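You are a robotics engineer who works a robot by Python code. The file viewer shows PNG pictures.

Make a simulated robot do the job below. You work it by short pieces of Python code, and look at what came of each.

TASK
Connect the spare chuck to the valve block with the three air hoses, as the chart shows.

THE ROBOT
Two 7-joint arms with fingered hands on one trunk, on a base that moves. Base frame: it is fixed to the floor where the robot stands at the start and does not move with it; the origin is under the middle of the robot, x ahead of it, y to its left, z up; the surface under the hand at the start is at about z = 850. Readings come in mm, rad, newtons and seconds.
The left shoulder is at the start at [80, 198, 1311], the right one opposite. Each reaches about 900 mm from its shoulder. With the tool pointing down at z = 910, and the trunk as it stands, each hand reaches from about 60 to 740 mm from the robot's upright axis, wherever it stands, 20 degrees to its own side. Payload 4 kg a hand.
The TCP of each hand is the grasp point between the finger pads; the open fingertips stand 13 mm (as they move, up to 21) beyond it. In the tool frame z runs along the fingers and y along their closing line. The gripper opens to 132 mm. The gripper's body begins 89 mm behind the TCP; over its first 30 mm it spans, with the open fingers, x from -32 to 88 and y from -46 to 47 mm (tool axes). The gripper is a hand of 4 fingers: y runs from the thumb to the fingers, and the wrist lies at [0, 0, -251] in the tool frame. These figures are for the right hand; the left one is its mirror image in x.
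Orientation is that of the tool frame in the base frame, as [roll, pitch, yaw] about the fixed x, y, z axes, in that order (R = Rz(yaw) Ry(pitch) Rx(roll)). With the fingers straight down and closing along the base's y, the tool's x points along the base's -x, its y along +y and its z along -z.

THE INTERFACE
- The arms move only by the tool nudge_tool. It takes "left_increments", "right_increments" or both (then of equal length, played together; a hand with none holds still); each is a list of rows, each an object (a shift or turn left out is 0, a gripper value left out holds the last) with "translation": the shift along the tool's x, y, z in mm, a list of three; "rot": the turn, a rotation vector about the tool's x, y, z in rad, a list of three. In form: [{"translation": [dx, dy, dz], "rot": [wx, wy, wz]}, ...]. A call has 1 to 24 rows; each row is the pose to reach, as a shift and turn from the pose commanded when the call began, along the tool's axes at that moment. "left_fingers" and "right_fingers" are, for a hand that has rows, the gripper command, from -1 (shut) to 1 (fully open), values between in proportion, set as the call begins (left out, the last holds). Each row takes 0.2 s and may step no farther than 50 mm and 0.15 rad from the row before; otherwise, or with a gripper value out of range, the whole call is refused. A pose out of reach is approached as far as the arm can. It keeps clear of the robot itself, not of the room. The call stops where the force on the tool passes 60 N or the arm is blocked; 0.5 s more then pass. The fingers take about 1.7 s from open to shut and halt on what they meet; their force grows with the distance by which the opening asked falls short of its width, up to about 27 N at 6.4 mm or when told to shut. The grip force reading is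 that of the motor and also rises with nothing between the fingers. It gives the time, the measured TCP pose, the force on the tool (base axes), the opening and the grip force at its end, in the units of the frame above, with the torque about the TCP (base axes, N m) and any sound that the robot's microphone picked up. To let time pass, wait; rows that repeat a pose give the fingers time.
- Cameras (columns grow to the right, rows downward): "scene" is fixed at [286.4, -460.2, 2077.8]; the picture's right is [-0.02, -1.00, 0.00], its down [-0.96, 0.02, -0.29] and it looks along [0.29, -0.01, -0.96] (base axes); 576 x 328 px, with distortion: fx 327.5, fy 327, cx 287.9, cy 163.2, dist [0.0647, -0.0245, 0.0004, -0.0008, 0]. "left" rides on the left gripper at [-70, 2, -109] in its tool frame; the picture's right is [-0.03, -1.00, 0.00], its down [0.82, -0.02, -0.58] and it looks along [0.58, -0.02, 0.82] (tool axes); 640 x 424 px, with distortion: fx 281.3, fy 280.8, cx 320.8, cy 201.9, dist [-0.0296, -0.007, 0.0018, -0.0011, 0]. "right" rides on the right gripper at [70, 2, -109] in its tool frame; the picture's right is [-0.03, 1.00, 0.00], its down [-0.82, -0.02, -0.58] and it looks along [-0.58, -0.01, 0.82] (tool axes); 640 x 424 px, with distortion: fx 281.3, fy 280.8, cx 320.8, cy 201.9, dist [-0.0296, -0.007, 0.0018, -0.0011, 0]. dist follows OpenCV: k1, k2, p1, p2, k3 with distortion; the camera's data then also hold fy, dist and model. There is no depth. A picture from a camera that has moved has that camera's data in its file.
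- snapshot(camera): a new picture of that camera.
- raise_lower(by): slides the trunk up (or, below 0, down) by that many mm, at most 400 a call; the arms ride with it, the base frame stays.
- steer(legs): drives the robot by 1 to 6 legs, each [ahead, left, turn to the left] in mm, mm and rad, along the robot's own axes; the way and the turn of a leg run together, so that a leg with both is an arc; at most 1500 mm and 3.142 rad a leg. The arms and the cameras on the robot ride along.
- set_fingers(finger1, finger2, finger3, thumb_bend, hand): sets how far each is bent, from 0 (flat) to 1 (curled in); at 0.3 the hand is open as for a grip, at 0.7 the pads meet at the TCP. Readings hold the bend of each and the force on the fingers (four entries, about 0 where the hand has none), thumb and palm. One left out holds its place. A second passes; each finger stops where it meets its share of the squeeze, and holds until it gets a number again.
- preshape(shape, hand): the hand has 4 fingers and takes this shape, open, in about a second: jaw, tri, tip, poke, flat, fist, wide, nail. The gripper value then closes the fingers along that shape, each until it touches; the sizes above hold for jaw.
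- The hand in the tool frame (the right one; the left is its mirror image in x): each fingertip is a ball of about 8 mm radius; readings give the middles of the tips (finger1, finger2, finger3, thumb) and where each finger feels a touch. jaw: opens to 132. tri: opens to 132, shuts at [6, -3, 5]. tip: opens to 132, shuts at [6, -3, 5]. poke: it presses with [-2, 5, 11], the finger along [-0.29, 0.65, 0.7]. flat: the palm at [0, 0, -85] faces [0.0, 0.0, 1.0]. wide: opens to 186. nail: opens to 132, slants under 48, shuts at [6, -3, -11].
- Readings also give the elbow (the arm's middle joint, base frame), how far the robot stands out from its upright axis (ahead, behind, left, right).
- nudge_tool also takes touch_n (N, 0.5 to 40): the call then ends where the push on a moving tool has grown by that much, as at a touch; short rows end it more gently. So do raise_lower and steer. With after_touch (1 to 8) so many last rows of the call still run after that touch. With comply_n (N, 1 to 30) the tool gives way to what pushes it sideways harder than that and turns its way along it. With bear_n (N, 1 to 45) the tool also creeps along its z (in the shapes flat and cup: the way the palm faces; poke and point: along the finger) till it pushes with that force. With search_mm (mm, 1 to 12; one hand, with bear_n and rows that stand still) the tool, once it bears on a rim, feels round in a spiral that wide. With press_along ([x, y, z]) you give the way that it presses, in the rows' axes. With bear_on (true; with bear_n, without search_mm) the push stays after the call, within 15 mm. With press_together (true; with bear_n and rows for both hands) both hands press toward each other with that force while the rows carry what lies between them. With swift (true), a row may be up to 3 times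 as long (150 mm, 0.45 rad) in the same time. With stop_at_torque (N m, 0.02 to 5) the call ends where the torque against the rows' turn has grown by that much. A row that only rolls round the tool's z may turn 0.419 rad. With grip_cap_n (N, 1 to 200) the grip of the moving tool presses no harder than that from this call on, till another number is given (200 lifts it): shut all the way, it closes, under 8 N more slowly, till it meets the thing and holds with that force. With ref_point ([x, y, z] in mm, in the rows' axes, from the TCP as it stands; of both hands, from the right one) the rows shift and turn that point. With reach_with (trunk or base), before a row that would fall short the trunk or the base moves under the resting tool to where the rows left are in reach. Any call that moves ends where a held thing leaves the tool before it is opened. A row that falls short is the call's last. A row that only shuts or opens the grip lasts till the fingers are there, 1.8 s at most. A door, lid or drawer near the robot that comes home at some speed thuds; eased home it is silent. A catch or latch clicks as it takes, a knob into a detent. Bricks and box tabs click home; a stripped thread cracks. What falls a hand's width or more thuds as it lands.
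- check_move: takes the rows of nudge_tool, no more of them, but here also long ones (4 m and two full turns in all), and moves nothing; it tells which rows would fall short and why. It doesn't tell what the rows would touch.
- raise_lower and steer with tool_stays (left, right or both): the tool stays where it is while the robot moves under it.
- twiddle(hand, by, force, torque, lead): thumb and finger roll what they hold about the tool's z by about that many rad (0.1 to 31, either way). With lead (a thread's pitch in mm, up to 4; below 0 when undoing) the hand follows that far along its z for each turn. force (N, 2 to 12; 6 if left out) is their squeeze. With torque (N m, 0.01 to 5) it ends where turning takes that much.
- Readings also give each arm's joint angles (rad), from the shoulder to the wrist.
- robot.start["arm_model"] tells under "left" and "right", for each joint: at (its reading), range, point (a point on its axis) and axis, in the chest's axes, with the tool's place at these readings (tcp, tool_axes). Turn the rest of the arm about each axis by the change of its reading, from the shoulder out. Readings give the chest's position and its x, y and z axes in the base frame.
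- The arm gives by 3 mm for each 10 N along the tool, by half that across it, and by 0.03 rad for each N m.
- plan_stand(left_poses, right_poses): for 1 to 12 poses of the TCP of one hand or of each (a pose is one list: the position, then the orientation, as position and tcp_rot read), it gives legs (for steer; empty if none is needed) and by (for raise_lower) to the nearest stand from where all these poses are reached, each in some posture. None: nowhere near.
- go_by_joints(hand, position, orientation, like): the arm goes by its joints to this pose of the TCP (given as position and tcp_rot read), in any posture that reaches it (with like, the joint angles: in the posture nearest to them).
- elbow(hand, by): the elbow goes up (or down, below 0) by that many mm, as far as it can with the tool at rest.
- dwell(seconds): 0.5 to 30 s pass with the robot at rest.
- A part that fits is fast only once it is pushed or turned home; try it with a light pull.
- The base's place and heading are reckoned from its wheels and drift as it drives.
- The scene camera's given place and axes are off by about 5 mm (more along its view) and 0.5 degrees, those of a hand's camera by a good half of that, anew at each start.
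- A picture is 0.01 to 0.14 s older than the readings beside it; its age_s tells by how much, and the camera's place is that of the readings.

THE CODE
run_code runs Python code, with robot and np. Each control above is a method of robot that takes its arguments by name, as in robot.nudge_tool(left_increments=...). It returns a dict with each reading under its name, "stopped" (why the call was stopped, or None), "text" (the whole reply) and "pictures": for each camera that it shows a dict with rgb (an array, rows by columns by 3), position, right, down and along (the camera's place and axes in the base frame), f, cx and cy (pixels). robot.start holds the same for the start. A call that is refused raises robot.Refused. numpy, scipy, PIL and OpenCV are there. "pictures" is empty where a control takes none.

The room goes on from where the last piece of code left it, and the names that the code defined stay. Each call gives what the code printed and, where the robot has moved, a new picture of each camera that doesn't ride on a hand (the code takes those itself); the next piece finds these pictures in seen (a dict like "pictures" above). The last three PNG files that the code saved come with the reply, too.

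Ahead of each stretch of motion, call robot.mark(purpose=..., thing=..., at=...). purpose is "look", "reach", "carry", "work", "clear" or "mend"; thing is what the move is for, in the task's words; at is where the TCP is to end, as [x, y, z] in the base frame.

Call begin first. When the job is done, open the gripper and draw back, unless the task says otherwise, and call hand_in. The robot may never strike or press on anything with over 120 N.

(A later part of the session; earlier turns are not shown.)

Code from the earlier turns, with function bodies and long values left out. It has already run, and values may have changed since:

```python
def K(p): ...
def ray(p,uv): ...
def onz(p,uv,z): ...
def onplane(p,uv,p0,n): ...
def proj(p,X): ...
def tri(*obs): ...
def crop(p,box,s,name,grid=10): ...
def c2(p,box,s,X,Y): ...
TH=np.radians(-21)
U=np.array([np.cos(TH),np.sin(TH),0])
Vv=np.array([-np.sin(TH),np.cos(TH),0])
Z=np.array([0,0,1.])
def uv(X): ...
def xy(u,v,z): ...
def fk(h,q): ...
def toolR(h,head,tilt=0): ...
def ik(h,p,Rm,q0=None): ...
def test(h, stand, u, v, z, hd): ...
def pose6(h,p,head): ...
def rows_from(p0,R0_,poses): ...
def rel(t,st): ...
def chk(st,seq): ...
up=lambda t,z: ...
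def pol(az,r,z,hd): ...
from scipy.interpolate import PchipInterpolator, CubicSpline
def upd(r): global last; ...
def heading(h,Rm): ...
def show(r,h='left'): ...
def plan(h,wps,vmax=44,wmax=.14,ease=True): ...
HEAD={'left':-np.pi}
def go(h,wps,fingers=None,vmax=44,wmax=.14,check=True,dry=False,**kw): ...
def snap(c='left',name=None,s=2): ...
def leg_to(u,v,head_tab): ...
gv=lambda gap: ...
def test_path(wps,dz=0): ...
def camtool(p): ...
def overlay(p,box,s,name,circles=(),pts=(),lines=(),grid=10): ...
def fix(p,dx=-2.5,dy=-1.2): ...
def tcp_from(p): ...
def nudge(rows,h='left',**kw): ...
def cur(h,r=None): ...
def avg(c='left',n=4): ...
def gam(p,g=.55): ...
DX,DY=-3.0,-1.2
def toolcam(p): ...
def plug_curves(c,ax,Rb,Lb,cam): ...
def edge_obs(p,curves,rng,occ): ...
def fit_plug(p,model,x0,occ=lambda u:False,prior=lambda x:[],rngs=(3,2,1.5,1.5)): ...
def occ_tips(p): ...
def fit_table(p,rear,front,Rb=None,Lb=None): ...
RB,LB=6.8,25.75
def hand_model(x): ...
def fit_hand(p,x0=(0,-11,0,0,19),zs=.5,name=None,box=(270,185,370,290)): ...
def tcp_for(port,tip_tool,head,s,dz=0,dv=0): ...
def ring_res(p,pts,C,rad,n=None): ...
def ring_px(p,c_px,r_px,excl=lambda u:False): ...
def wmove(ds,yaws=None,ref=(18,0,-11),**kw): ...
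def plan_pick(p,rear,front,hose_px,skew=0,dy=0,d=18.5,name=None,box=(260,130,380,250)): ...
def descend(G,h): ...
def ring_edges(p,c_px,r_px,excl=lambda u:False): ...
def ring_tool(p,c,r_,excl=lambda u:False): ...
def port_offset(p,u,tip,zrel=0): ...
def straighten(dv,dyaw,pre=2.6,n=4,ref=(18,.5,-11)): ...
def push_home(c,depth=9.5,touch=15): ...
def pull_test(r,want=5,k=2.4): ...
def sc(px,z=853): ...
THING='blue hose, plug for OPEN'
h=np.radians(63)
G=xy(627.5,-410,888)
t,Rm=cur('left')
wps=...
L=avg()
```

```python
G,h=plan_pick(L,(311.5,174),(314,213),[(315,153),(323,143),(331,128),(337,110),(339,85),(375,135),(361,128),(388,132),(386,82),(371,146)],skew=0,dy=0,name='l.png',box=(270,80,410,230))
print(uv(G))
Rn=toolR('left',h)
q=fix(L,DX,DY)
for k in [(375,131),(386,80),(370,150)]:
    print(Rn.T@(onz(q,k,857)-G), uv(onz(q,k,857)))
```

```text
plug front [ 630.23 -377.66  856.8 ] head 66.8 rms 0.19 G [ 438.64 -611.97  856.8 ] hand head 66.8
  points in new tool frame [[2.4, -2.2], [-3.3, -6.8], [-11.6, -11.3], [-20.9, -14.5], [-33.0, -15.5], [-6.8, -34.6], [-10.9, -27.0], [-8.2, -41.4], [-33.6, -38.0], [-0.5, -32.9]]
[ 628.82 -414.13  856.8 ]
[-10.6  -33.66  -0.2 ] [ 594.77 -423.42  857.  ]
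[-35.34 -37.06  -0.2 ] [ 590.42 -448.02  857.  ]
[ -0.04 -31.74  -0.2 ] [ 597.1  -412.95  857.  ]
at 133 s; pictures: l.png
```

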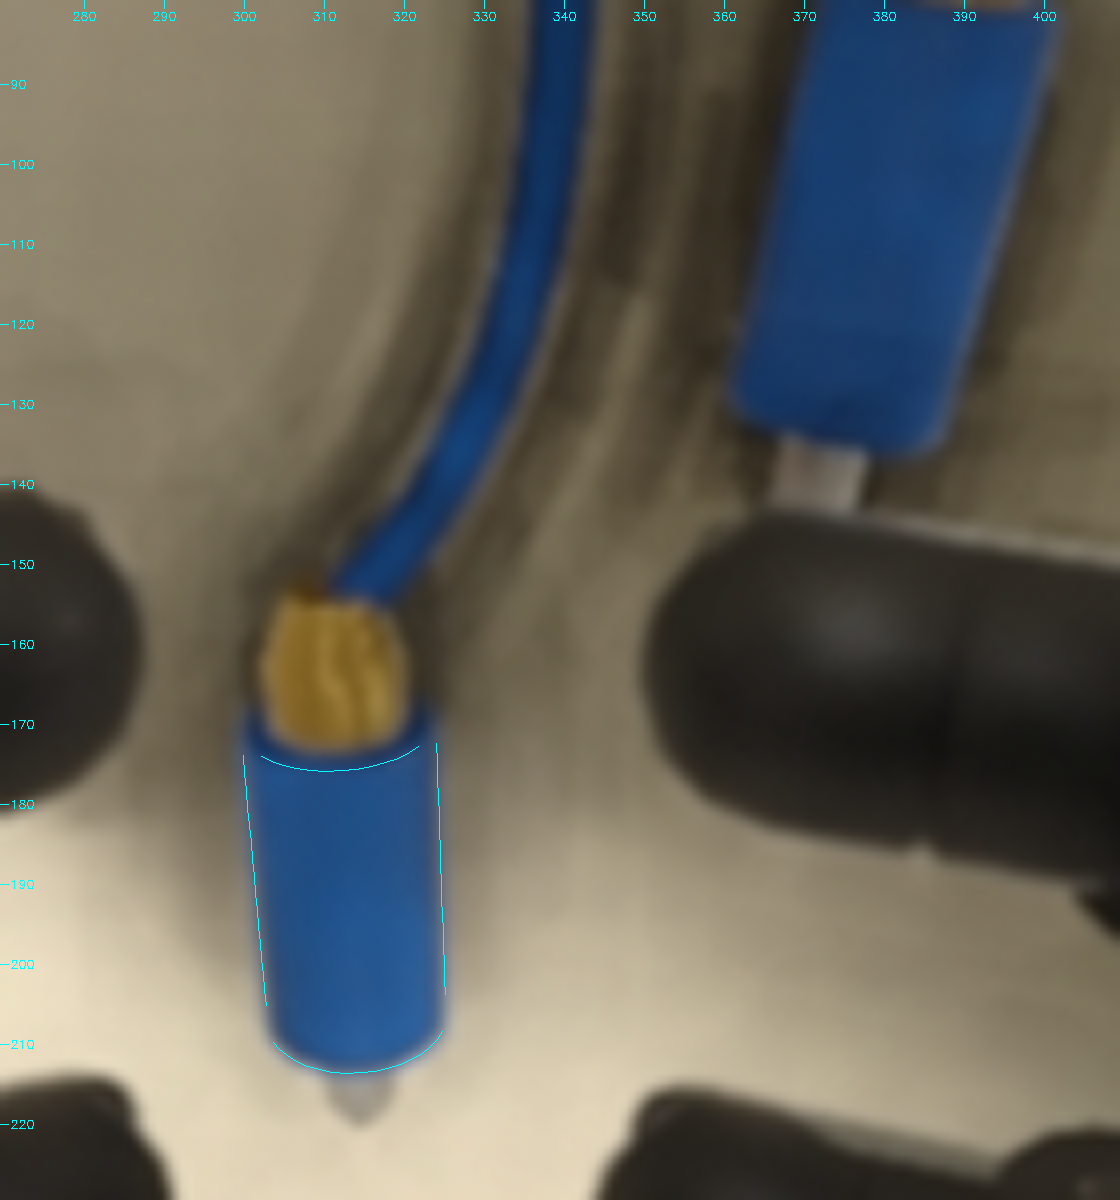

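```python
PIN=np.array([18,0,-11.])
def ppath(wps,vmax=8,wmax=.07):
    """wps: (pinch point, heading, tilt); rows along a smooth path of the front pinch point"""
    t,Rm=cur('left');h0=heading('left',Rm);h0+=2*np.pi*np.round((HEAD['left']-h0)/(2*np.pi));f=np.array([np.cos(h0),np.sin(h0),0])
    W=np.array([np.r_[t+Rm@PIN,h0,np.arcsin(Rm[:,2]@f)]]+[np.r_[p,a,b] for p,a,b in wps])
    c=lambda D:np.maximum(np.linalg.norm(D[:,:3],axis=1)/vmax,np.linalg.norm(D[:,3:],axis=1)/wmax)
    s=np.r_[0,np.cumsum(np.maximum(c(np.diff(W,axis=0)),1e-3))]
    D=PchipInterpolator(s,W)(np.linspace(0,s[-1],600));Ls=np.r_[0,np.cumsum(c(np.diff(D,axis=0))+1e-9)]
    n=int(np.ceil(Ls[-1]));tt=np.arange(1,n+1)/n*Ls[-1]
    Q=np.array([np.interp(tt,Ls,D[:,i]) for i in range(5)]).T
    poses=[]
    for q_ in Q:
        Rn=toolR('left',q_[3],q_[4]);poses.append((q_[:3]-Rn@PIN,Rn))
    return rows_from(t,Rm,poses),poses
def prun(wps,vmax=8,wmax=.07,**kw):
    rows,poses=ppath(wps,vmax,wmax)
    tx=robot.check_move(left_increments=rows)['text']
    if 'every row is in reach' not in tx: print('NOT RUN',tx);return None
    r=upd(robot.nudge_tool(left_increments=rows,**kw));show(r)
    hd=heading('left',cur('left')[1]);HEAD['left']=hd+2*np.pi*np.round((wps[-1][1]-hd)/(2*np.pi));return r
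Rn=toolR('left',h);ex,ey=Rn[:,0],Rn[:,1]
P0=G+19*ex;P0[2]=0
d=np.radians
hs=d(64)
wps=[(P0+1*ey+Z*880,hs,d(-10)),(P0+2*ey+Z*868,hs,d(-14)),(P0+13*ey+Z*865.5,hs,d(-14)),(P0+26*ey-1*ex+Z*865.5,d(61),d(-10)),(P0+38*ey-3*ex+Z*865.5,d(58),0)]
robot.mark(purpose='work',thing=THING+', slid clear of the other plug',at=(wps[-1][0]-toolR('left',d(58))@PIN).tolist())
r=prun(wps,touch_n=4)
L=avg();crop(L,(200,80,500,320),4,'l.png',20)
```

```text
t 136.1 stopped None pos [ 471.  -627.9  855. ] uvz [ 664.74 -417.4   855.  ] head 57.93 z-axis [-0.001, 0.005, -1.0]
   F [-0.9, -1.0, 0.4] T [0.03, -0.02, 0.02] gap 22.3 grip 0.1 ff [0.0, 0.1, 0.2, 0.1, 0.1, 0.0]
   tips [[-17.2, 20.0, -11.3], [18.5, 19.3, -10.4], [18.0, -19.3, -11.0], [-18.1, -20.3, -11.3]] q [-0.803, 0.176, 0.058, 1.66, 2.204, 2.435, 2.634]
    ["left joints allow a turn about the tool's z of: [5.76, -0.349]", 'trunk travel left (down, up): [-774.0, 66.0]', 'robot x, y, heading: [134.2, -470.1, -0.184]', 'chest position: [133.7, -473.0, 1364.5]']
at 136 s; pictures: scene, l.png
```

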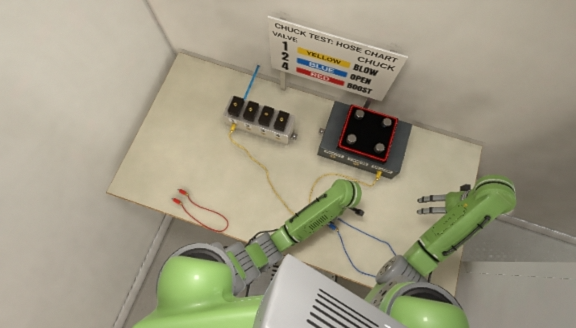

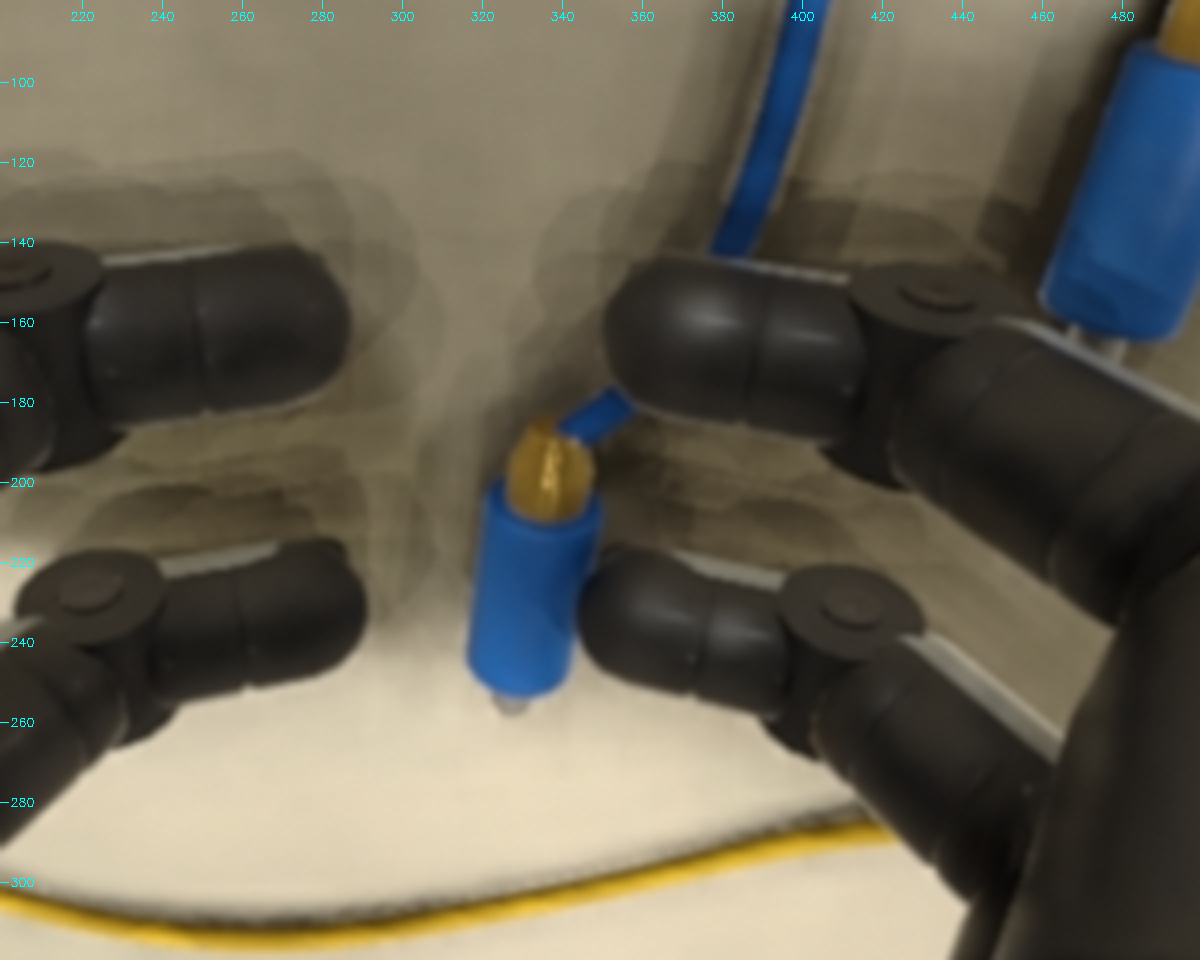

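```python
hp=[(341,188),(353,180),(383,142),(392,120),(401,82),(460,152),(480,100),(478,160)]
for sk,dy in [(0,0),(-15,3),(-22,3)]:
    G,h=plan_pick(L,(335,210),(328,253),hp,skew=sk,dy=dy,name='l.png',box=(290,120,410,270))
t,Rm=L['tcp'];print(Rm.T@(G-t))
```

```text
plug front [ 664.64 -384.26  856.8 ] head 53.6 rms 0.32 G [ 461.14 -626.3   856.8 ] hand head 53.6
  points in new tool frame [[4.1, -1.7], [-0.8, -6.5], [-20.5, -15.8], [-30.1, -17.2], [-44.7, -16.9], [-19.5, -50.1], [-41.8, -49.4], [-16.7, -59.6]]
plug front [ 664.64 -384.26  856.8 ] head 53.6 rms 0.32 G [ 455.88 -620.7   856.8 ] hand head 38.6
  points in new tool frame [[4.1, 5.0], [-1.8, 1.6], [-23.2, -2.3], [-32.9, -1.1], [-47.0, 2.9], [-31.2, -35.7], [-52.6, -29.3], [-30.9, -45.6]]
plug front [ 664.64 -384.26  856.8 ] head 53.6 rms 0.32 G [ 454.91 -618.7   856.8 ] hand head 31.6
  points in new tool frame [[4.5, 6.7], [-1.8, 4.0], [-23.6, 2.8], [-33.1, 5.1], [-46.5, 10.8], [-35.5, -29.4], [-56.0, -20.4], [-36.5, -39.3]]
[ -0.41 -18.11  -2.23]
at 136 s; pictures: l.png
```

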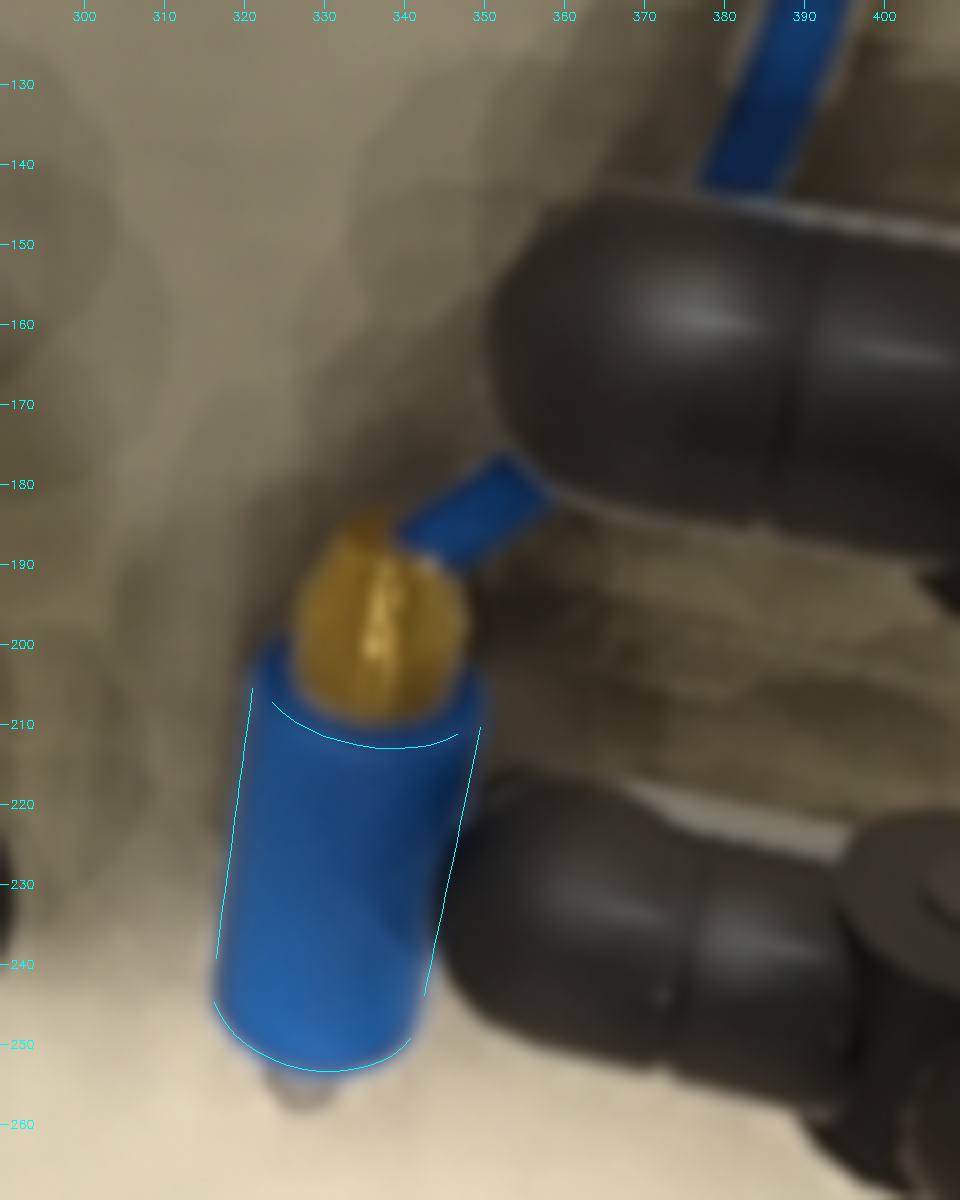

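```python
q=toolcam(L)
print('distal cap rear-left',onplane(q,(434,153),[-26,0,0],np.array([1.,0,0])),'front-left',onplane(q,(412,231),[10,0,0],np.array([1.,0,0])))
print('distal cap rear-right',onplane(q,(204,147),[-26,0,0],np.array([1.,0,0])))
crop(L,(330,60,640,330),4,'l.png',20)
x1,e,c,m1=fit_table(L,(493,93),(476,163),RB,LB);cf1,ax1,_,_=m1(x1);print(uv(cf1),np.degrees(x1[2]),e,c)
overlay(fix(L,DX,DY),(440,60,540,190),7,'l2.png',lines=list(plug_curves(cf1,ax1,RB,LB,np.array(L['position'])).values()))
```

```text
distal cap rear-left [-26.   -41.33 -14.79] front-left [ 10.   -40.39 -17.08]
distal cap rear-right [-26.    42.66 -14.26]
[ 600.46 -425.15  856.8 ] 61.795277410989556 0.6011372659977159 {'front': 14, 'rear': 7, 's1': 6, 's2': 8}
at 136 s; pictures: l.png, l2.png
```

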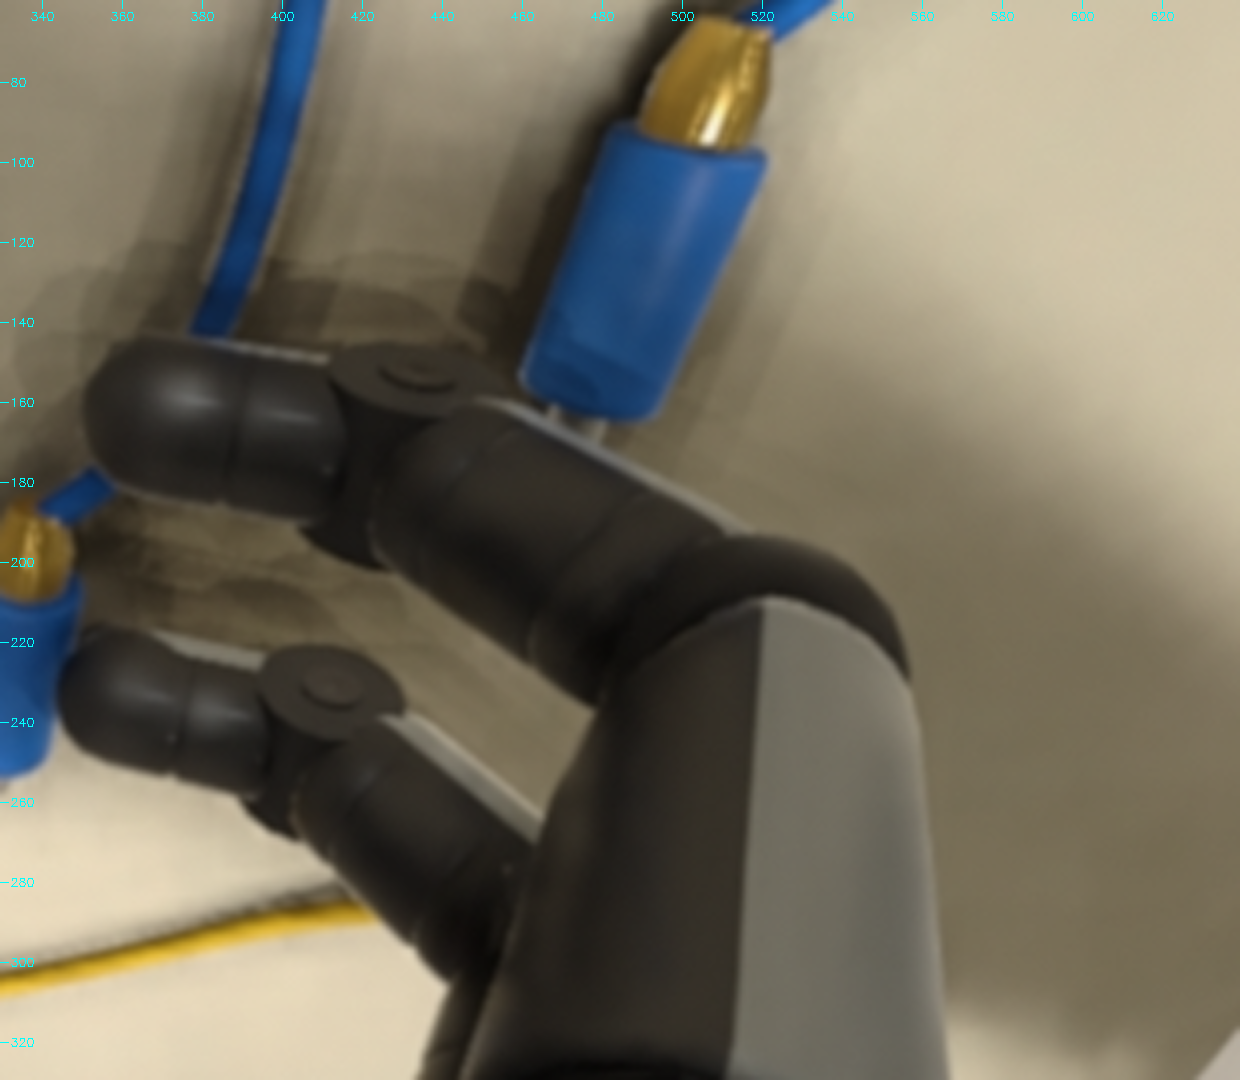

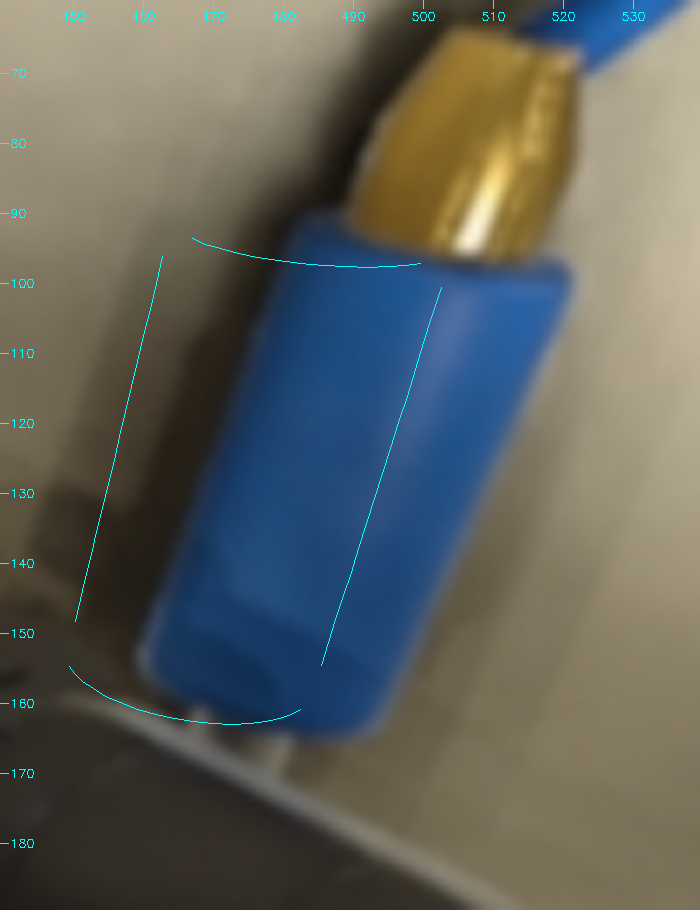

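```python
q=fix(L,DX,DY)
f1=onz(q,(476.5,158.5),856.8);r1=onz(q,(501.5,93.5),856.8);a1=(f1-r1)/np.linalg.norm(f1-r1);print(uv(f1),uv(r1),np.linalg.norm(f1-r1))
x2,e,c,m2=fit_table(L,(335,210),(328,253),RB,LB);cf2,ax2,_,_=m2(x2)
def plug_pts(cf,ax):
    return [(cf-ax*s,6.8) for s in np.linspace(3,23,8)]+[(cf+ax*s,2.8) for s in (2,4.5,7)]+[(cf-ax*s,5) for s in (28,32)]
def hose_pts(px,z=852):
    P=np.array([onz(q,k,z) for k in px]);o=[]
    for a,b in zip(P[:-1],P[1:]): o+=[(a+(b-a)*s,2) for s in np.linspace(0,1,6)]
    return o
def clear(G,h,gap,pts):
    Rn=toolR('left',h);T0=np.r_[G[:2],847.];res={}
    for nm,sx,sy in [('FL',18,-1),('FR',18,1),('RL',-18,-1),('RR',-18,1)]:
        y0=gap/2+8.5
        ch=[np.array([sx,sy*y0,-11]),np.array([sx,sy*(y0+21.5),-15]),np.array([sx,sy*(y0+43),-33])]
        S_=np.array([a+(b-a)*s for a,b in zip(ch[:-1],ch[1:]) for s in np.linspace(0,1,12)])@Rn.T+T0
        res[nm]=round(min(np.min(np.linalg.norm(S_-p,axis=1))-8.3-r_ for p,r_ in pts),1)
    return res
def pick_pose(cf,ax,skew,dy,d=18.5):
    h=np.arctan2(ax[1],ax[0])+np.radians(skew);Rn=toolR('left',h);return cf-d*ax-18*Rn[:,0]-dy*Rn[:,1],h
H=hose_pts([(353,180),(370,163),(383,142),(392,120),(401,82)])
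for sk in (0,-8,-14,-20):
  for dy in (-4,0,3):
    for gap in (26,32):
        G,h=pick_pose(cf2,ax2,sk,dy,18)
        print(sk,dy,gap,'b1',min(clear(G,h,gap,plug_pts(f1,a1)).values()),'hose',min(clear(G,h,gap,H).values()),'own',min(clear(G,h,gap,plug_pts(cf2,ax2)).values()))
```

```text
[ 595.88 -422.87  856.8 ] [ 590.46 -449.32  856.8 ] 26.98955941054756
0 -4 26 b1 0.4 hose -3.9 own 2.5
0 -4 32 b1 -1.5 hose -2.4 own 5.4
0 0 26 b1 -2.0 hose -1.8 own 6.4
0 0 32 b1 -3.8 hose 0.3 own 9.4
0 3 26 b1 -3.8 hose 0.3 own 3.5
0 3 32 b1 -5.6 hose 2.9 own 6.4
-8 -4 26 b1 1.0 hose -0.6 own 2.3
-8 -4 32 b1 -0.6 hose 1.9 own 5.2
-8 0 26 b1 -1.3 hose 2.7 own 6.2
-8 0 32 b1 -3.1 hose 5.4 own 9.2
-8 3 26 b1 -3.1 hose 5.4 own 3.3
-8 3 32 b1 -4.9 hose 8.2 own 6.2
-14 -4 26 b1 0.8 hose 2.7 own 1.9
-14 -4 32 b1 -0.6 hose 5.5 own 4.9
-14 0 26 b1 -1.1 hose 6.4 own 5.8
-14 0 32 b1 -2.1 hose 9.2 own 8.7
-14 3 26 b1 -2.1 hose 9.2 own 2.9
-14 3 32 b1 -2.4 hose 12.1 own 5.8
-20 -4 26 b1 2.5 hose 6.2 own 1.4
-20 -4 32 b1 2.0 hose 9.0 own 4.2
-20 0 26 b1 1.9 hose 10.0 own 5.2
-20 0 32 b1 1.7 hose 12.9 own 8.0
-20 3 26 b1 1.7 hose 11.2 own 2.4
-20 3 32 b1 1.5 hose 14.1 own 5.3
at 136 s; pictures: none, as the robot has not moved
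```

```python
G,h=pick_pose(cf2,ax2,-14,-3.5,17.8)
print(clear(G,h,27,plug_pts(f1,a1)),clear(G,h,27,H),clear(G,h,27,plug_pts(cf2,ax2)))
robot.mark(purpose='reach',thing=THING,at=np.r_[G[:2],847].tolist())
r=go('left',[(np.r_[G[:2],853.5],h),(np.r_[G[:2],844],h)],fingers=gv(27),vmax=3.5,wmax=.075,touch_n=3)
L=avg();crop(L,(200,80,500,320),4,'l.png',20)
```

```text
{'FL': np.float64(33.2), 'FR': np.float64(72.6), 'RL': np.float64(0.4), 'RR': np.float64(56.6)} {'FL': np.float64(16.3), 'FR': np.float64(24.1), 'RL': np.float64(3.7), 'RR': np.float64(21.3)} {'FL': np.float64(2.9), 'FR': np.float64(9.7), 'RL': np.float64(17.9), 'RR': np.float64(18.0)}
t 138.4 stopped stopped in row 9 (left hand): the force on the tool changed by as much as was asked; the commanded pose now lies on the row's line, as far along as the tool got pos [ 460.7 -627.1  847.3] uvz [ 654.83 -420.35  847.3 ] head 39.53 z-axis [-0.004, -0.005, -1.0]
   F [0.4, 0.3, 0.1] T [0.0, -0.02, -0.04] gap 26.6 grip 0.1 ff [0.0, 0.2, 0.2, 0.0, 0.0, 0.1]
   tips [[-18.4, 21.9, -11.1], [18.6, 21.2, -10.6], [18.3, -21.8, -11.1], [-17.8, -21.3, -10.8]] q [-0.819, 0.14, 0.072, 1.667, 2.241, 2.395, 2.36]
    ["left joints allow a turn about the tool's z of: [5.411, -0.524]", 'trunk travel left (down, up): [-774.0, 66.0]', 'robot x, y, heading: [134.2, -470.1, -0.184]', 'chest position: [133.9, -472.6, 1364.5]', "stopped in row 9 (left hand): the force on the tool changed by as much as was asked; the commanded pose now lies on the row's line, as far along as the tool got"]
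at 138 s; pictures: scene, l.png
```

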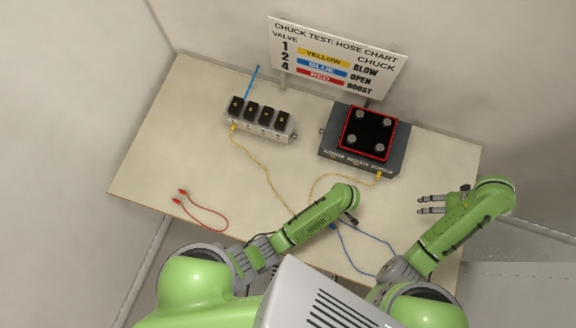

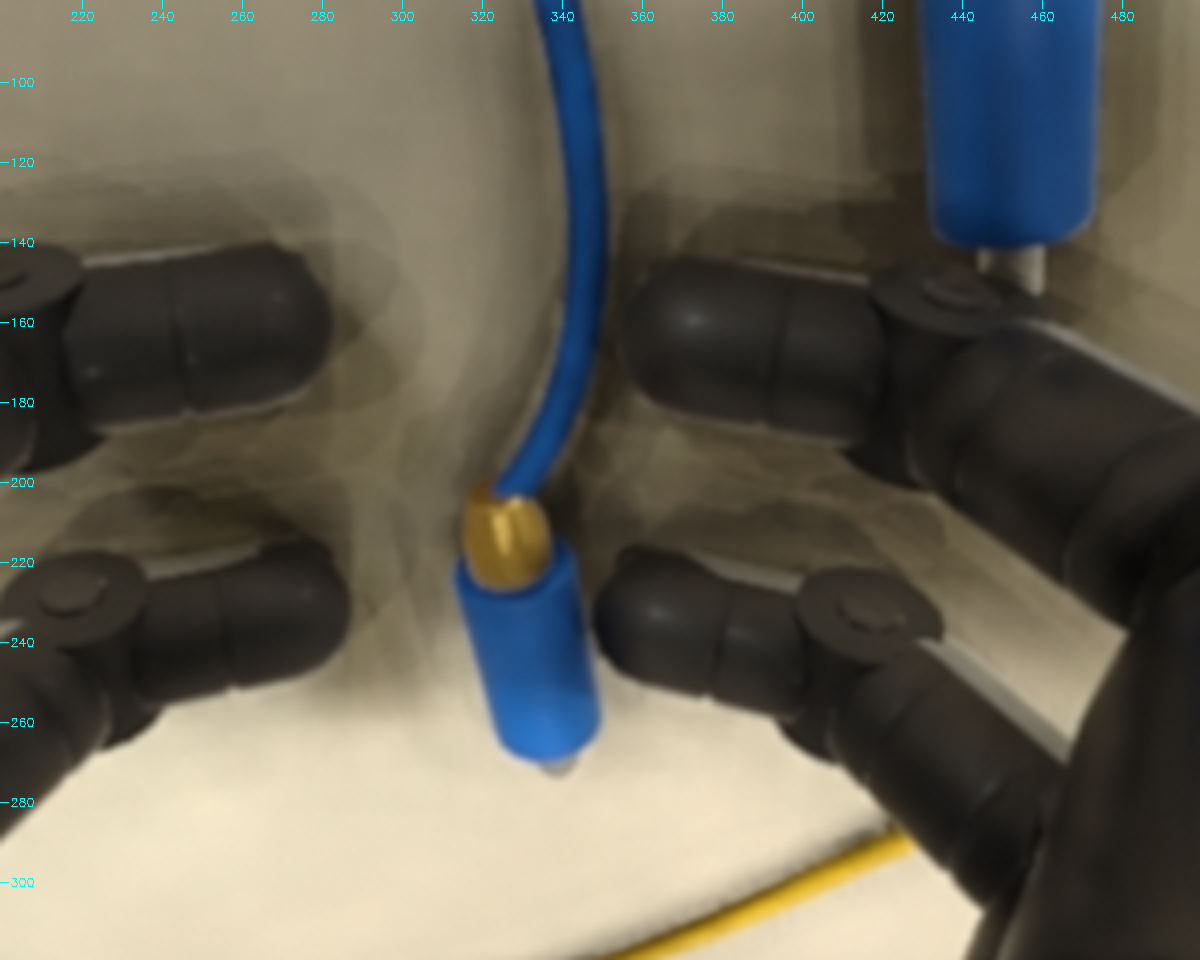

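```python
x=fit_hand(L,(-5,-9.5,-.25,0,19),zs=5)
robot.mark(purpose='reach',thing=THING+', pinch',at=cur('left')[0].tolist())
r=nudge([(0,0,0)]*6,left_fingers=-1,grip_cap_n=5,bear_n=3)
L=avg();crop(L,(240,130,400,300),6,'l.png',20)
x=fit_hand(L,(0,-11,-.25,0,19))
```

```text
y,z [-5.38 -8.42] yaw -13.0 pitch -2.0 d 19.66 rms 0.29 {'front': 17, 'rear': 13, 's1': 16, 's2': 15} tip [ 46.4  -11.93  -9.42]
t 140.9 stopped None pos [ 461.1 -626.9  846.9] uvz [ 655.13 -420.02  846.9 ] head 39.59 z-axis [-0.007, -0.005, -1.0]
   F [-1.3, 0.9, 4.1] T [-0.03, 0.1, 0.01] gap 4.7 grip 5.4 ff [1.8, 3.5, 3.0, 0.0, 2.1, 0.0]
   tips [[-18.5, 4.4, -11.4], [17.9, 13.5, -11.2], [18.1, -13.2, -11.0], [-18.4, -8.8, -11.7]] q [-0.817, 0.141, 0.07, 1.665, 2.248, 2.389, 2.361]
    ['left_mean force: [-0.08, 0.02, 2.83]', 'left_touch: [[-18.1, 4.9, -3.2], [16.6, 7.7, -10.9], [19.3, -7.3, -10.5], [-18.9, -9.5, -2.8]]', 'right_mean force: [-0.02, 0.14, -0.31]', "left joints allow a turn about the tool's z of: [5.411, -0.524]", 'trunk travel left (down, up): [-774.0, 66.0]', 'robot x, y, heading: [134.2, -470.1, -0.184]', 'chest position: [134.9, -471.8, 1364.1]']
y,z [ 0.84 -9.64] yaw -15.7 pitch -1.8 d 19.24 rms 0.31 {'front': 17, 'rear': 10, 's1': 9, 's2': 4} tip [ 45.65  -6.94 -10.53]
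at 141 s; pictures: scene, l.png
```

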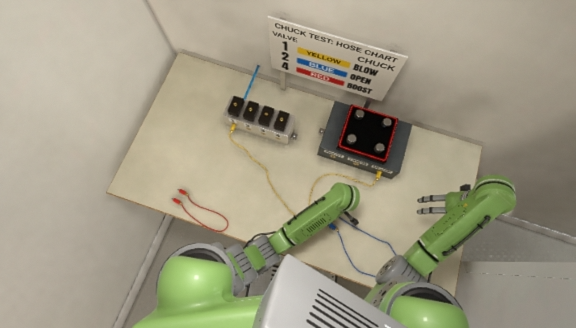

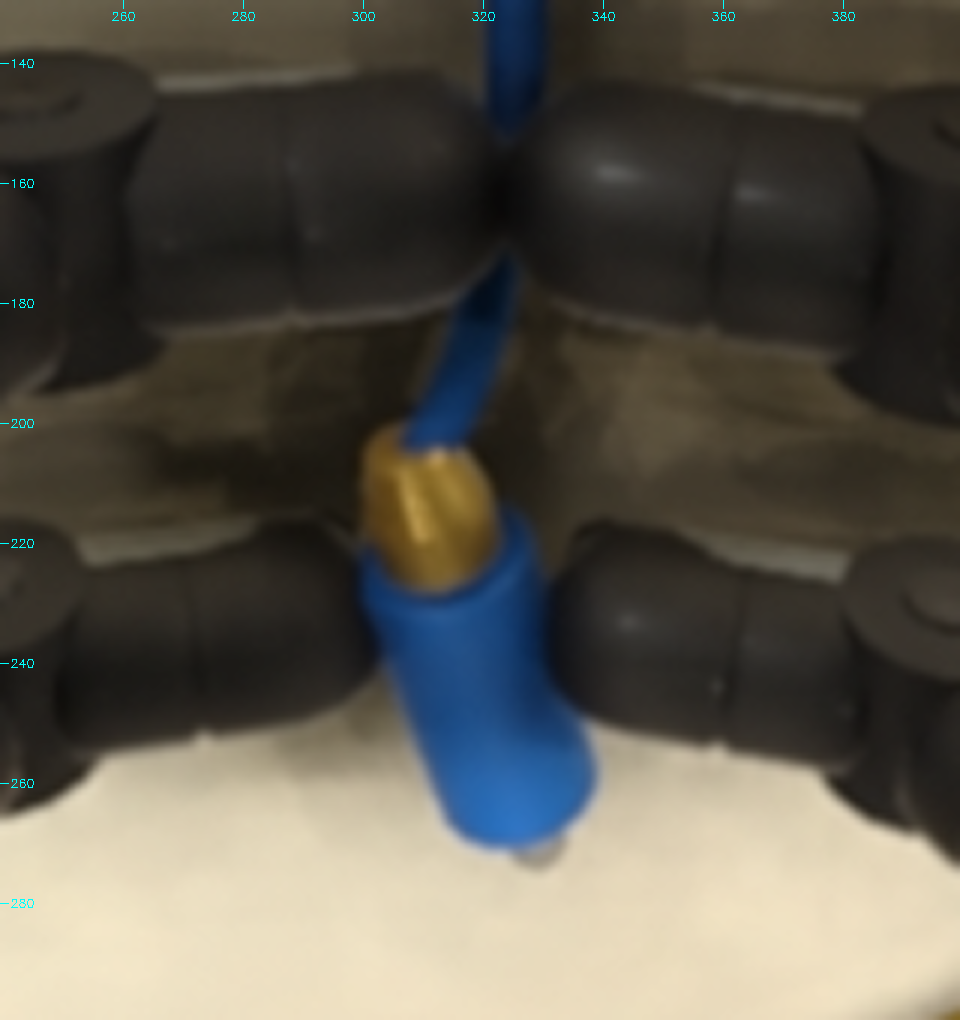

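```python
OPEN=xy(839,-442,895.5)
t,Rm=cur('left')
robot.mark(purpose='carry',thing=THING,at=(t+24*Z).tolist())
r=nudge([(0,0,-8),(0,0,-16),(0,0,-24)])
L=avg();x=fit_hand(L,(0,-11,-.27,0,19),name='l.png')
```

```text
t 141.9 stopped None pos [ 460.8 -626.5  870.1] uvz [ 654.71 -419.75  870.1 ] head 39.59 z-axis [-0.004, -0.006, -1.0]
   F [0.4, -0.2, -0.9] T [0.0, 0.02, 0.0] gap 4.5 grip 4.7 ff [0.1, 3.4, 3.0, 0.1, 0.0, 0.0]
   tips [[-18.7, 5.2, -9.7], [17.9, 13.5, -11.2], [18.1, -13.2, -11.0], [-18.5, -9.0, -9.4]] q [-0.819, 0.126, 0.126, 1.691, 2.149, 2.519, 2.267]
    ['left_touch: [-, [17.0, 7.6, -10.4], [19.5, -7.1, -11.4], -]', "left joints allow a turn about the tool's z of: [5.411, -0.698]", 'trunk travel left (down, up): [-774.0, 66.0]', 'robot x, y, heading: [134.2, -470.1, -0.184]', 'chest position: [135.1, -472.0, 1364.0]']
y,z [  0.67 -10.43] yaw -15.4 pitch -1.5 d 18.45 rms 0.26 {'front': 17, 'rear': 9, 's1': 9, 's2': 4} tip [ 44.93  -6.78 -11.15]
at 142 s; pictures: scene, l.png
```

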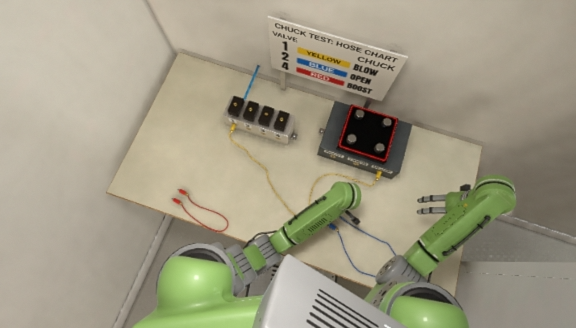

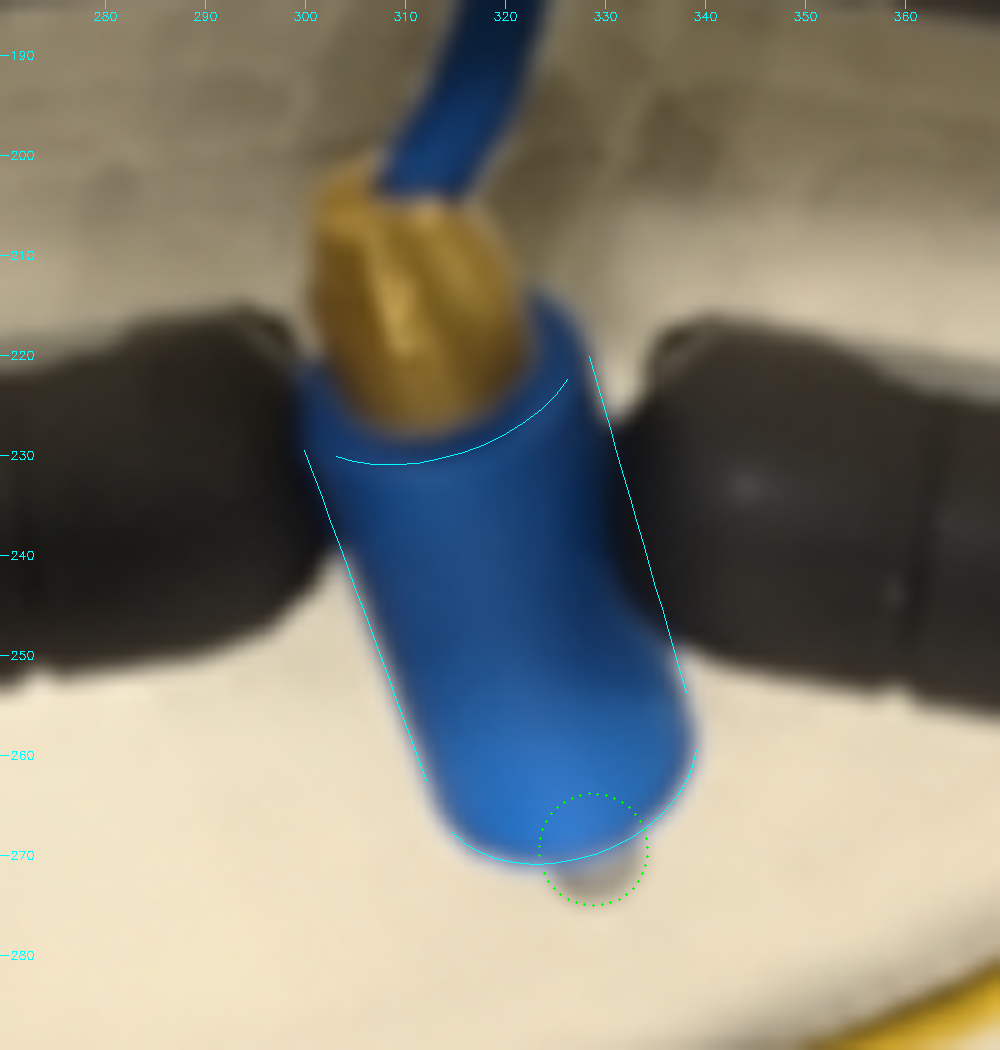

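```python
cf,ax,_,_=hand_model(x);tipT=cf+9.5*ax
hI=TH-np.radians(7)
Hv=tcp_for(OPEN,tipT,hI,25);Hv[2]=885.3;print(uv(Hv))
robot.mark(purpose='carry',thing=THING,at=Hv.tolist())
r=go('left',[(xy(680,-428,893),np.radians(20)),(xy(735,-441,893),np.radians(-20)),(Hv,hI)],fingers=-1,grip_cap_n=10,vmax=25,wmax=.13)
L=avg();x=fit_hand(L,x);crop(L,(240,170,420,350),6,'l.png',10)
```

```text
[ 768.58 -443.25  885.3 ]
t 144.6 stopped None pos [ 559.5 -688.9  885.6] uvz [ 769.22 -442.64  885.6 ] head -28.13 z-axis [0.001, 0.0, -1.0]
   F [0.0, 0.1, -0.2] T [0.02, 0.01, -0.02] gap 3.9 grip 10.0 ff [0.1, 7.8, 7.4, 0.1, 0.1, 0.0]
   tips [[-18.1, 5.0, -10.1], [18.5, 12.5, -11.8], [17.7, -11.9, -11.6], [-18.1, -9.0, -11.4]] q [-0.724, 0.461, 0.14, 1.223, 2.302, 2.295, 1.148]
    ['left_touch: [-, [16.9, 7.9, -11.4], [20.2, -7.2, -11.4], -]', "left joints allow a turn about the tool's z of: [4.189, -1.745]", 'trunk travel left (down, up): [-774.0, 66.0]', 'robot x, y, heading: [134.2, -470.1, -0.184]', 'chest position: [135.4, -473.3, 1363.8]']
y,z [  1.59 -10.15] yaw -13.4 pitch -1.4 d 19.51 rms 0.35 {'front': 17, 'rear': 8, 's1': 7, 's2': 3} tip [ 46.21  -5.1  -10.87]
at 145 s; pictures: scene, l.png
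```

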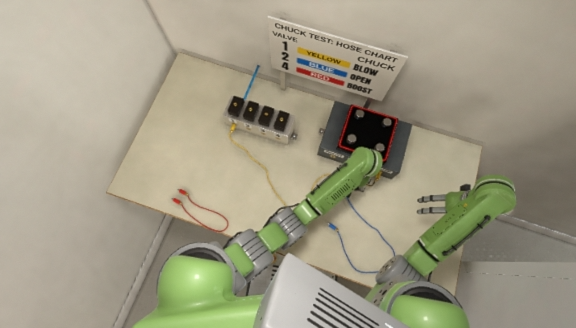

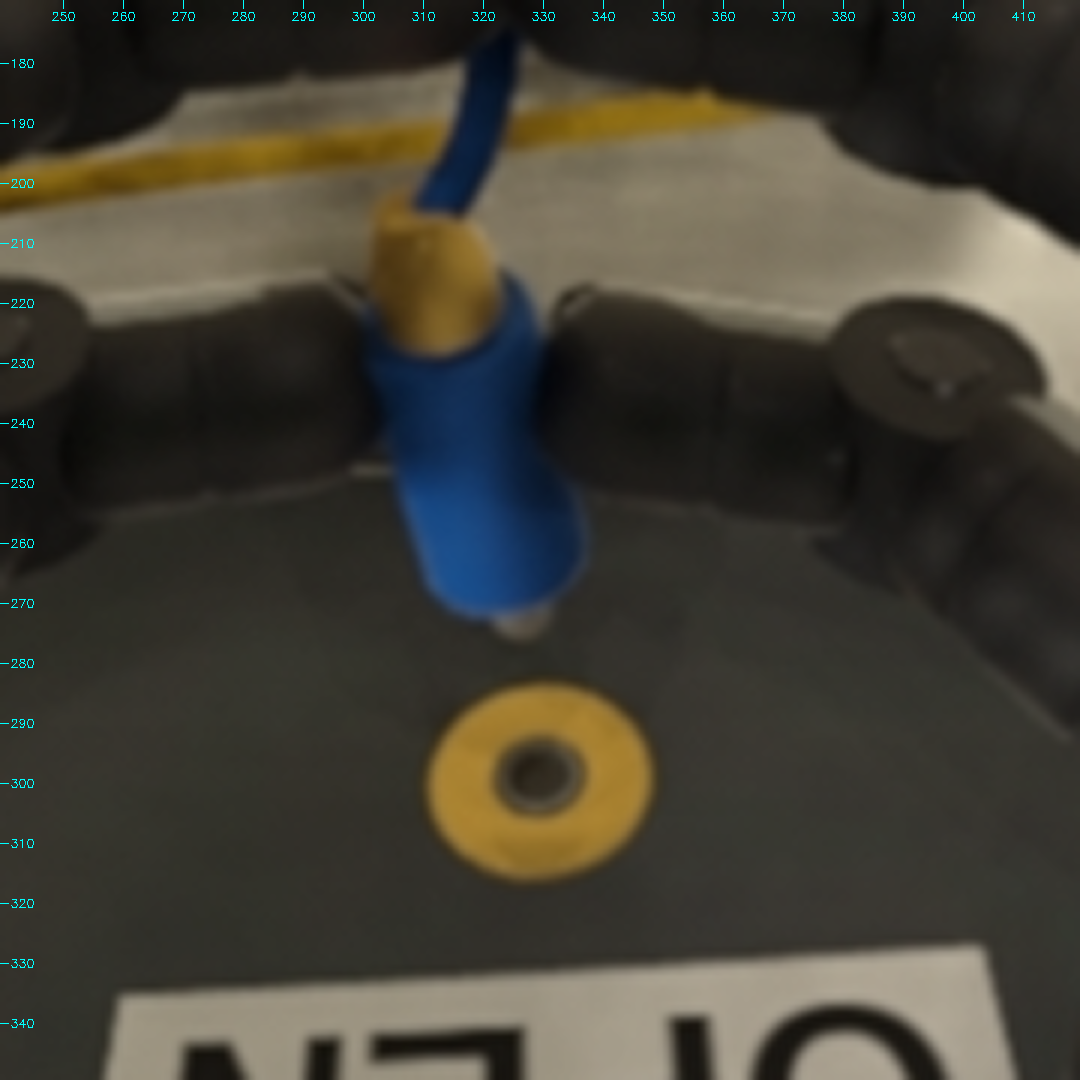

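```python
x=fit_hand(L,x,name='l.png');cf,ax,_,_=hand_model(x);tipT=cf+9.5*ax
u_,k_,e_,n_=ring_px(L,(329.5,299.5),17.5);print(u_,k_,e_,n_)
off=port_offset(L,u_,tipT);print('off',off,'tcp',uv(L['tcp'][0]),'tip z',(L['tcp'][0]+L['tcp'][1]@tipT)[2])
q=fix(L,DX,DY);o_,d_=ray(q,u_)
for R_ in (10.5,11,11.5): print(R_,uv(o_+d_/np.linalg.norm(d_)*R_/k_))
print('tip',uv(L['tcp'][0]+L['tcp'][1]@tipT))
```

```text
y,z [  1.58 -10.2 ] yaw -13.4 pitch -1.4 d 19.45 rms 0.33 {'front': 17, 'rear': 8, 's1': 7, 's2': 3} tip [ 46.15  -5.12 -10.92]
[329.36 298.95] 0.06219769990981388 0.06422644224591956 72
off [21.4  -0.15  0.  ] tcp [ 768.6  -443.46  884.65] tip z 895.5948479603683
10.5 [ 836.6  -444.24  895.47]
11 [ 843.15 -444.57  890.82]
11.5 [ 849.7  -444.9   886.17]
tip [ 815.03 -444.08  895.59]
at 145 s; pictures: l.png
```

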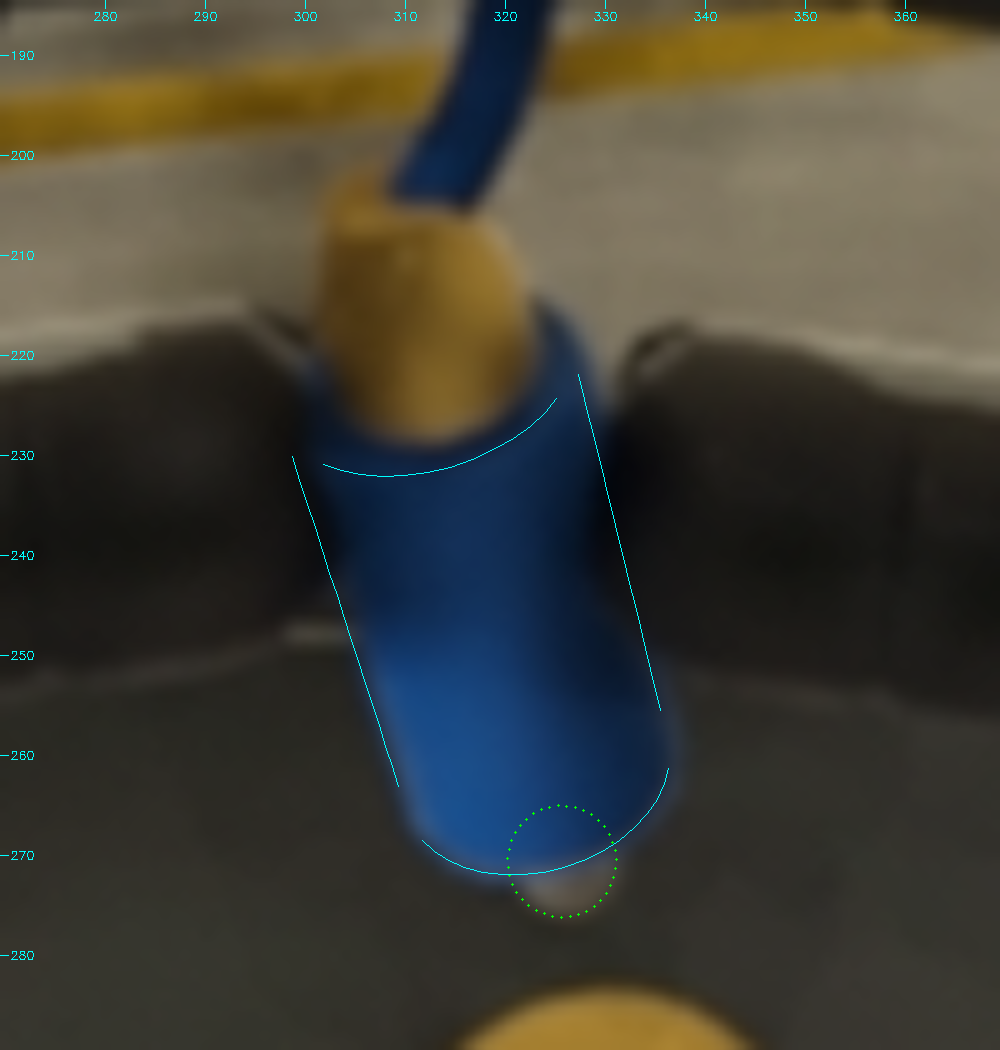

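```python
D=off[0];c=Vv*(-0.4)+Z*0.1
robot.mark(purpose='carry',thing=THING,at=(cur('left')[0]+U*(D+4)).tolist())
r=wmove([c+U*s for s in (4,9,14,18,D-1,D+.7,D+2.2,D+3.6,D+5,D+6.4)],touch_n=4)
L=avg();x=fit_hand(L,x);crop(L,(260,190,390,330),8,'l.png',10);print(uv(L['tcp'][0]))
```

```text
t 147.4 stopped stopped in row 10 (left hand): the force on the tool changed by as much as was asked; the commanded pose now lies on the row's line, as far along as the tool got pos [ 581.8 -700.   884.9] uvz [ 794.01 -445.01  884.9 ] head -28.02 z-axis [-0.001, 0.001, -1.0]
   F [-0.8, 0.7, -0.8] T [-0.01, 0.03, -0.03] gap 3.8 grip 9.9 ff [0.0, 7.7, 7.5, 0.0, 0.0, 0.0]
   tips [[-18.1, 5.0, -10.1], [18.5, 12.5, -11.8], [17.7, -11.9, -11.6], [-18.1, -9.0, -11.4]] q [-0.702, 0.56, 0.096, 1.119, 2.354, 2.215, 1.18]
    ['left_touch: [-, [17.0, 7.7, -10.6], [20.1, -7.0, -11.0], -]', "left joints allow a turn about the tool's z of: [4.189, -1.745]", 'trunk travel left (down, up): [-774.0, 66.0]', 'robot x, y, heading: [134.2, -470.1, -0.184]', 'chest position: [135.3, -473.2, 1363.8]', "stopped in row 10 (left hand): the force on the tool changed by as much as was asked; the commanded pose now lies on the row's line, as far along as the tool got"]
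   F uvz [-1.    0.37 -0.8 ]
y,z [  1.11 -11.59] yaw -14.7 pitch 0.3 d 17.61 rms 0.44 {'front': 17, 'rear': 8, 's1': 7, 's2': 3} tip [ 44.22  -5.78 -11.47]
[ 793.87 -443.66  885.74]
at 147 s; pictures: scene, l.png
```

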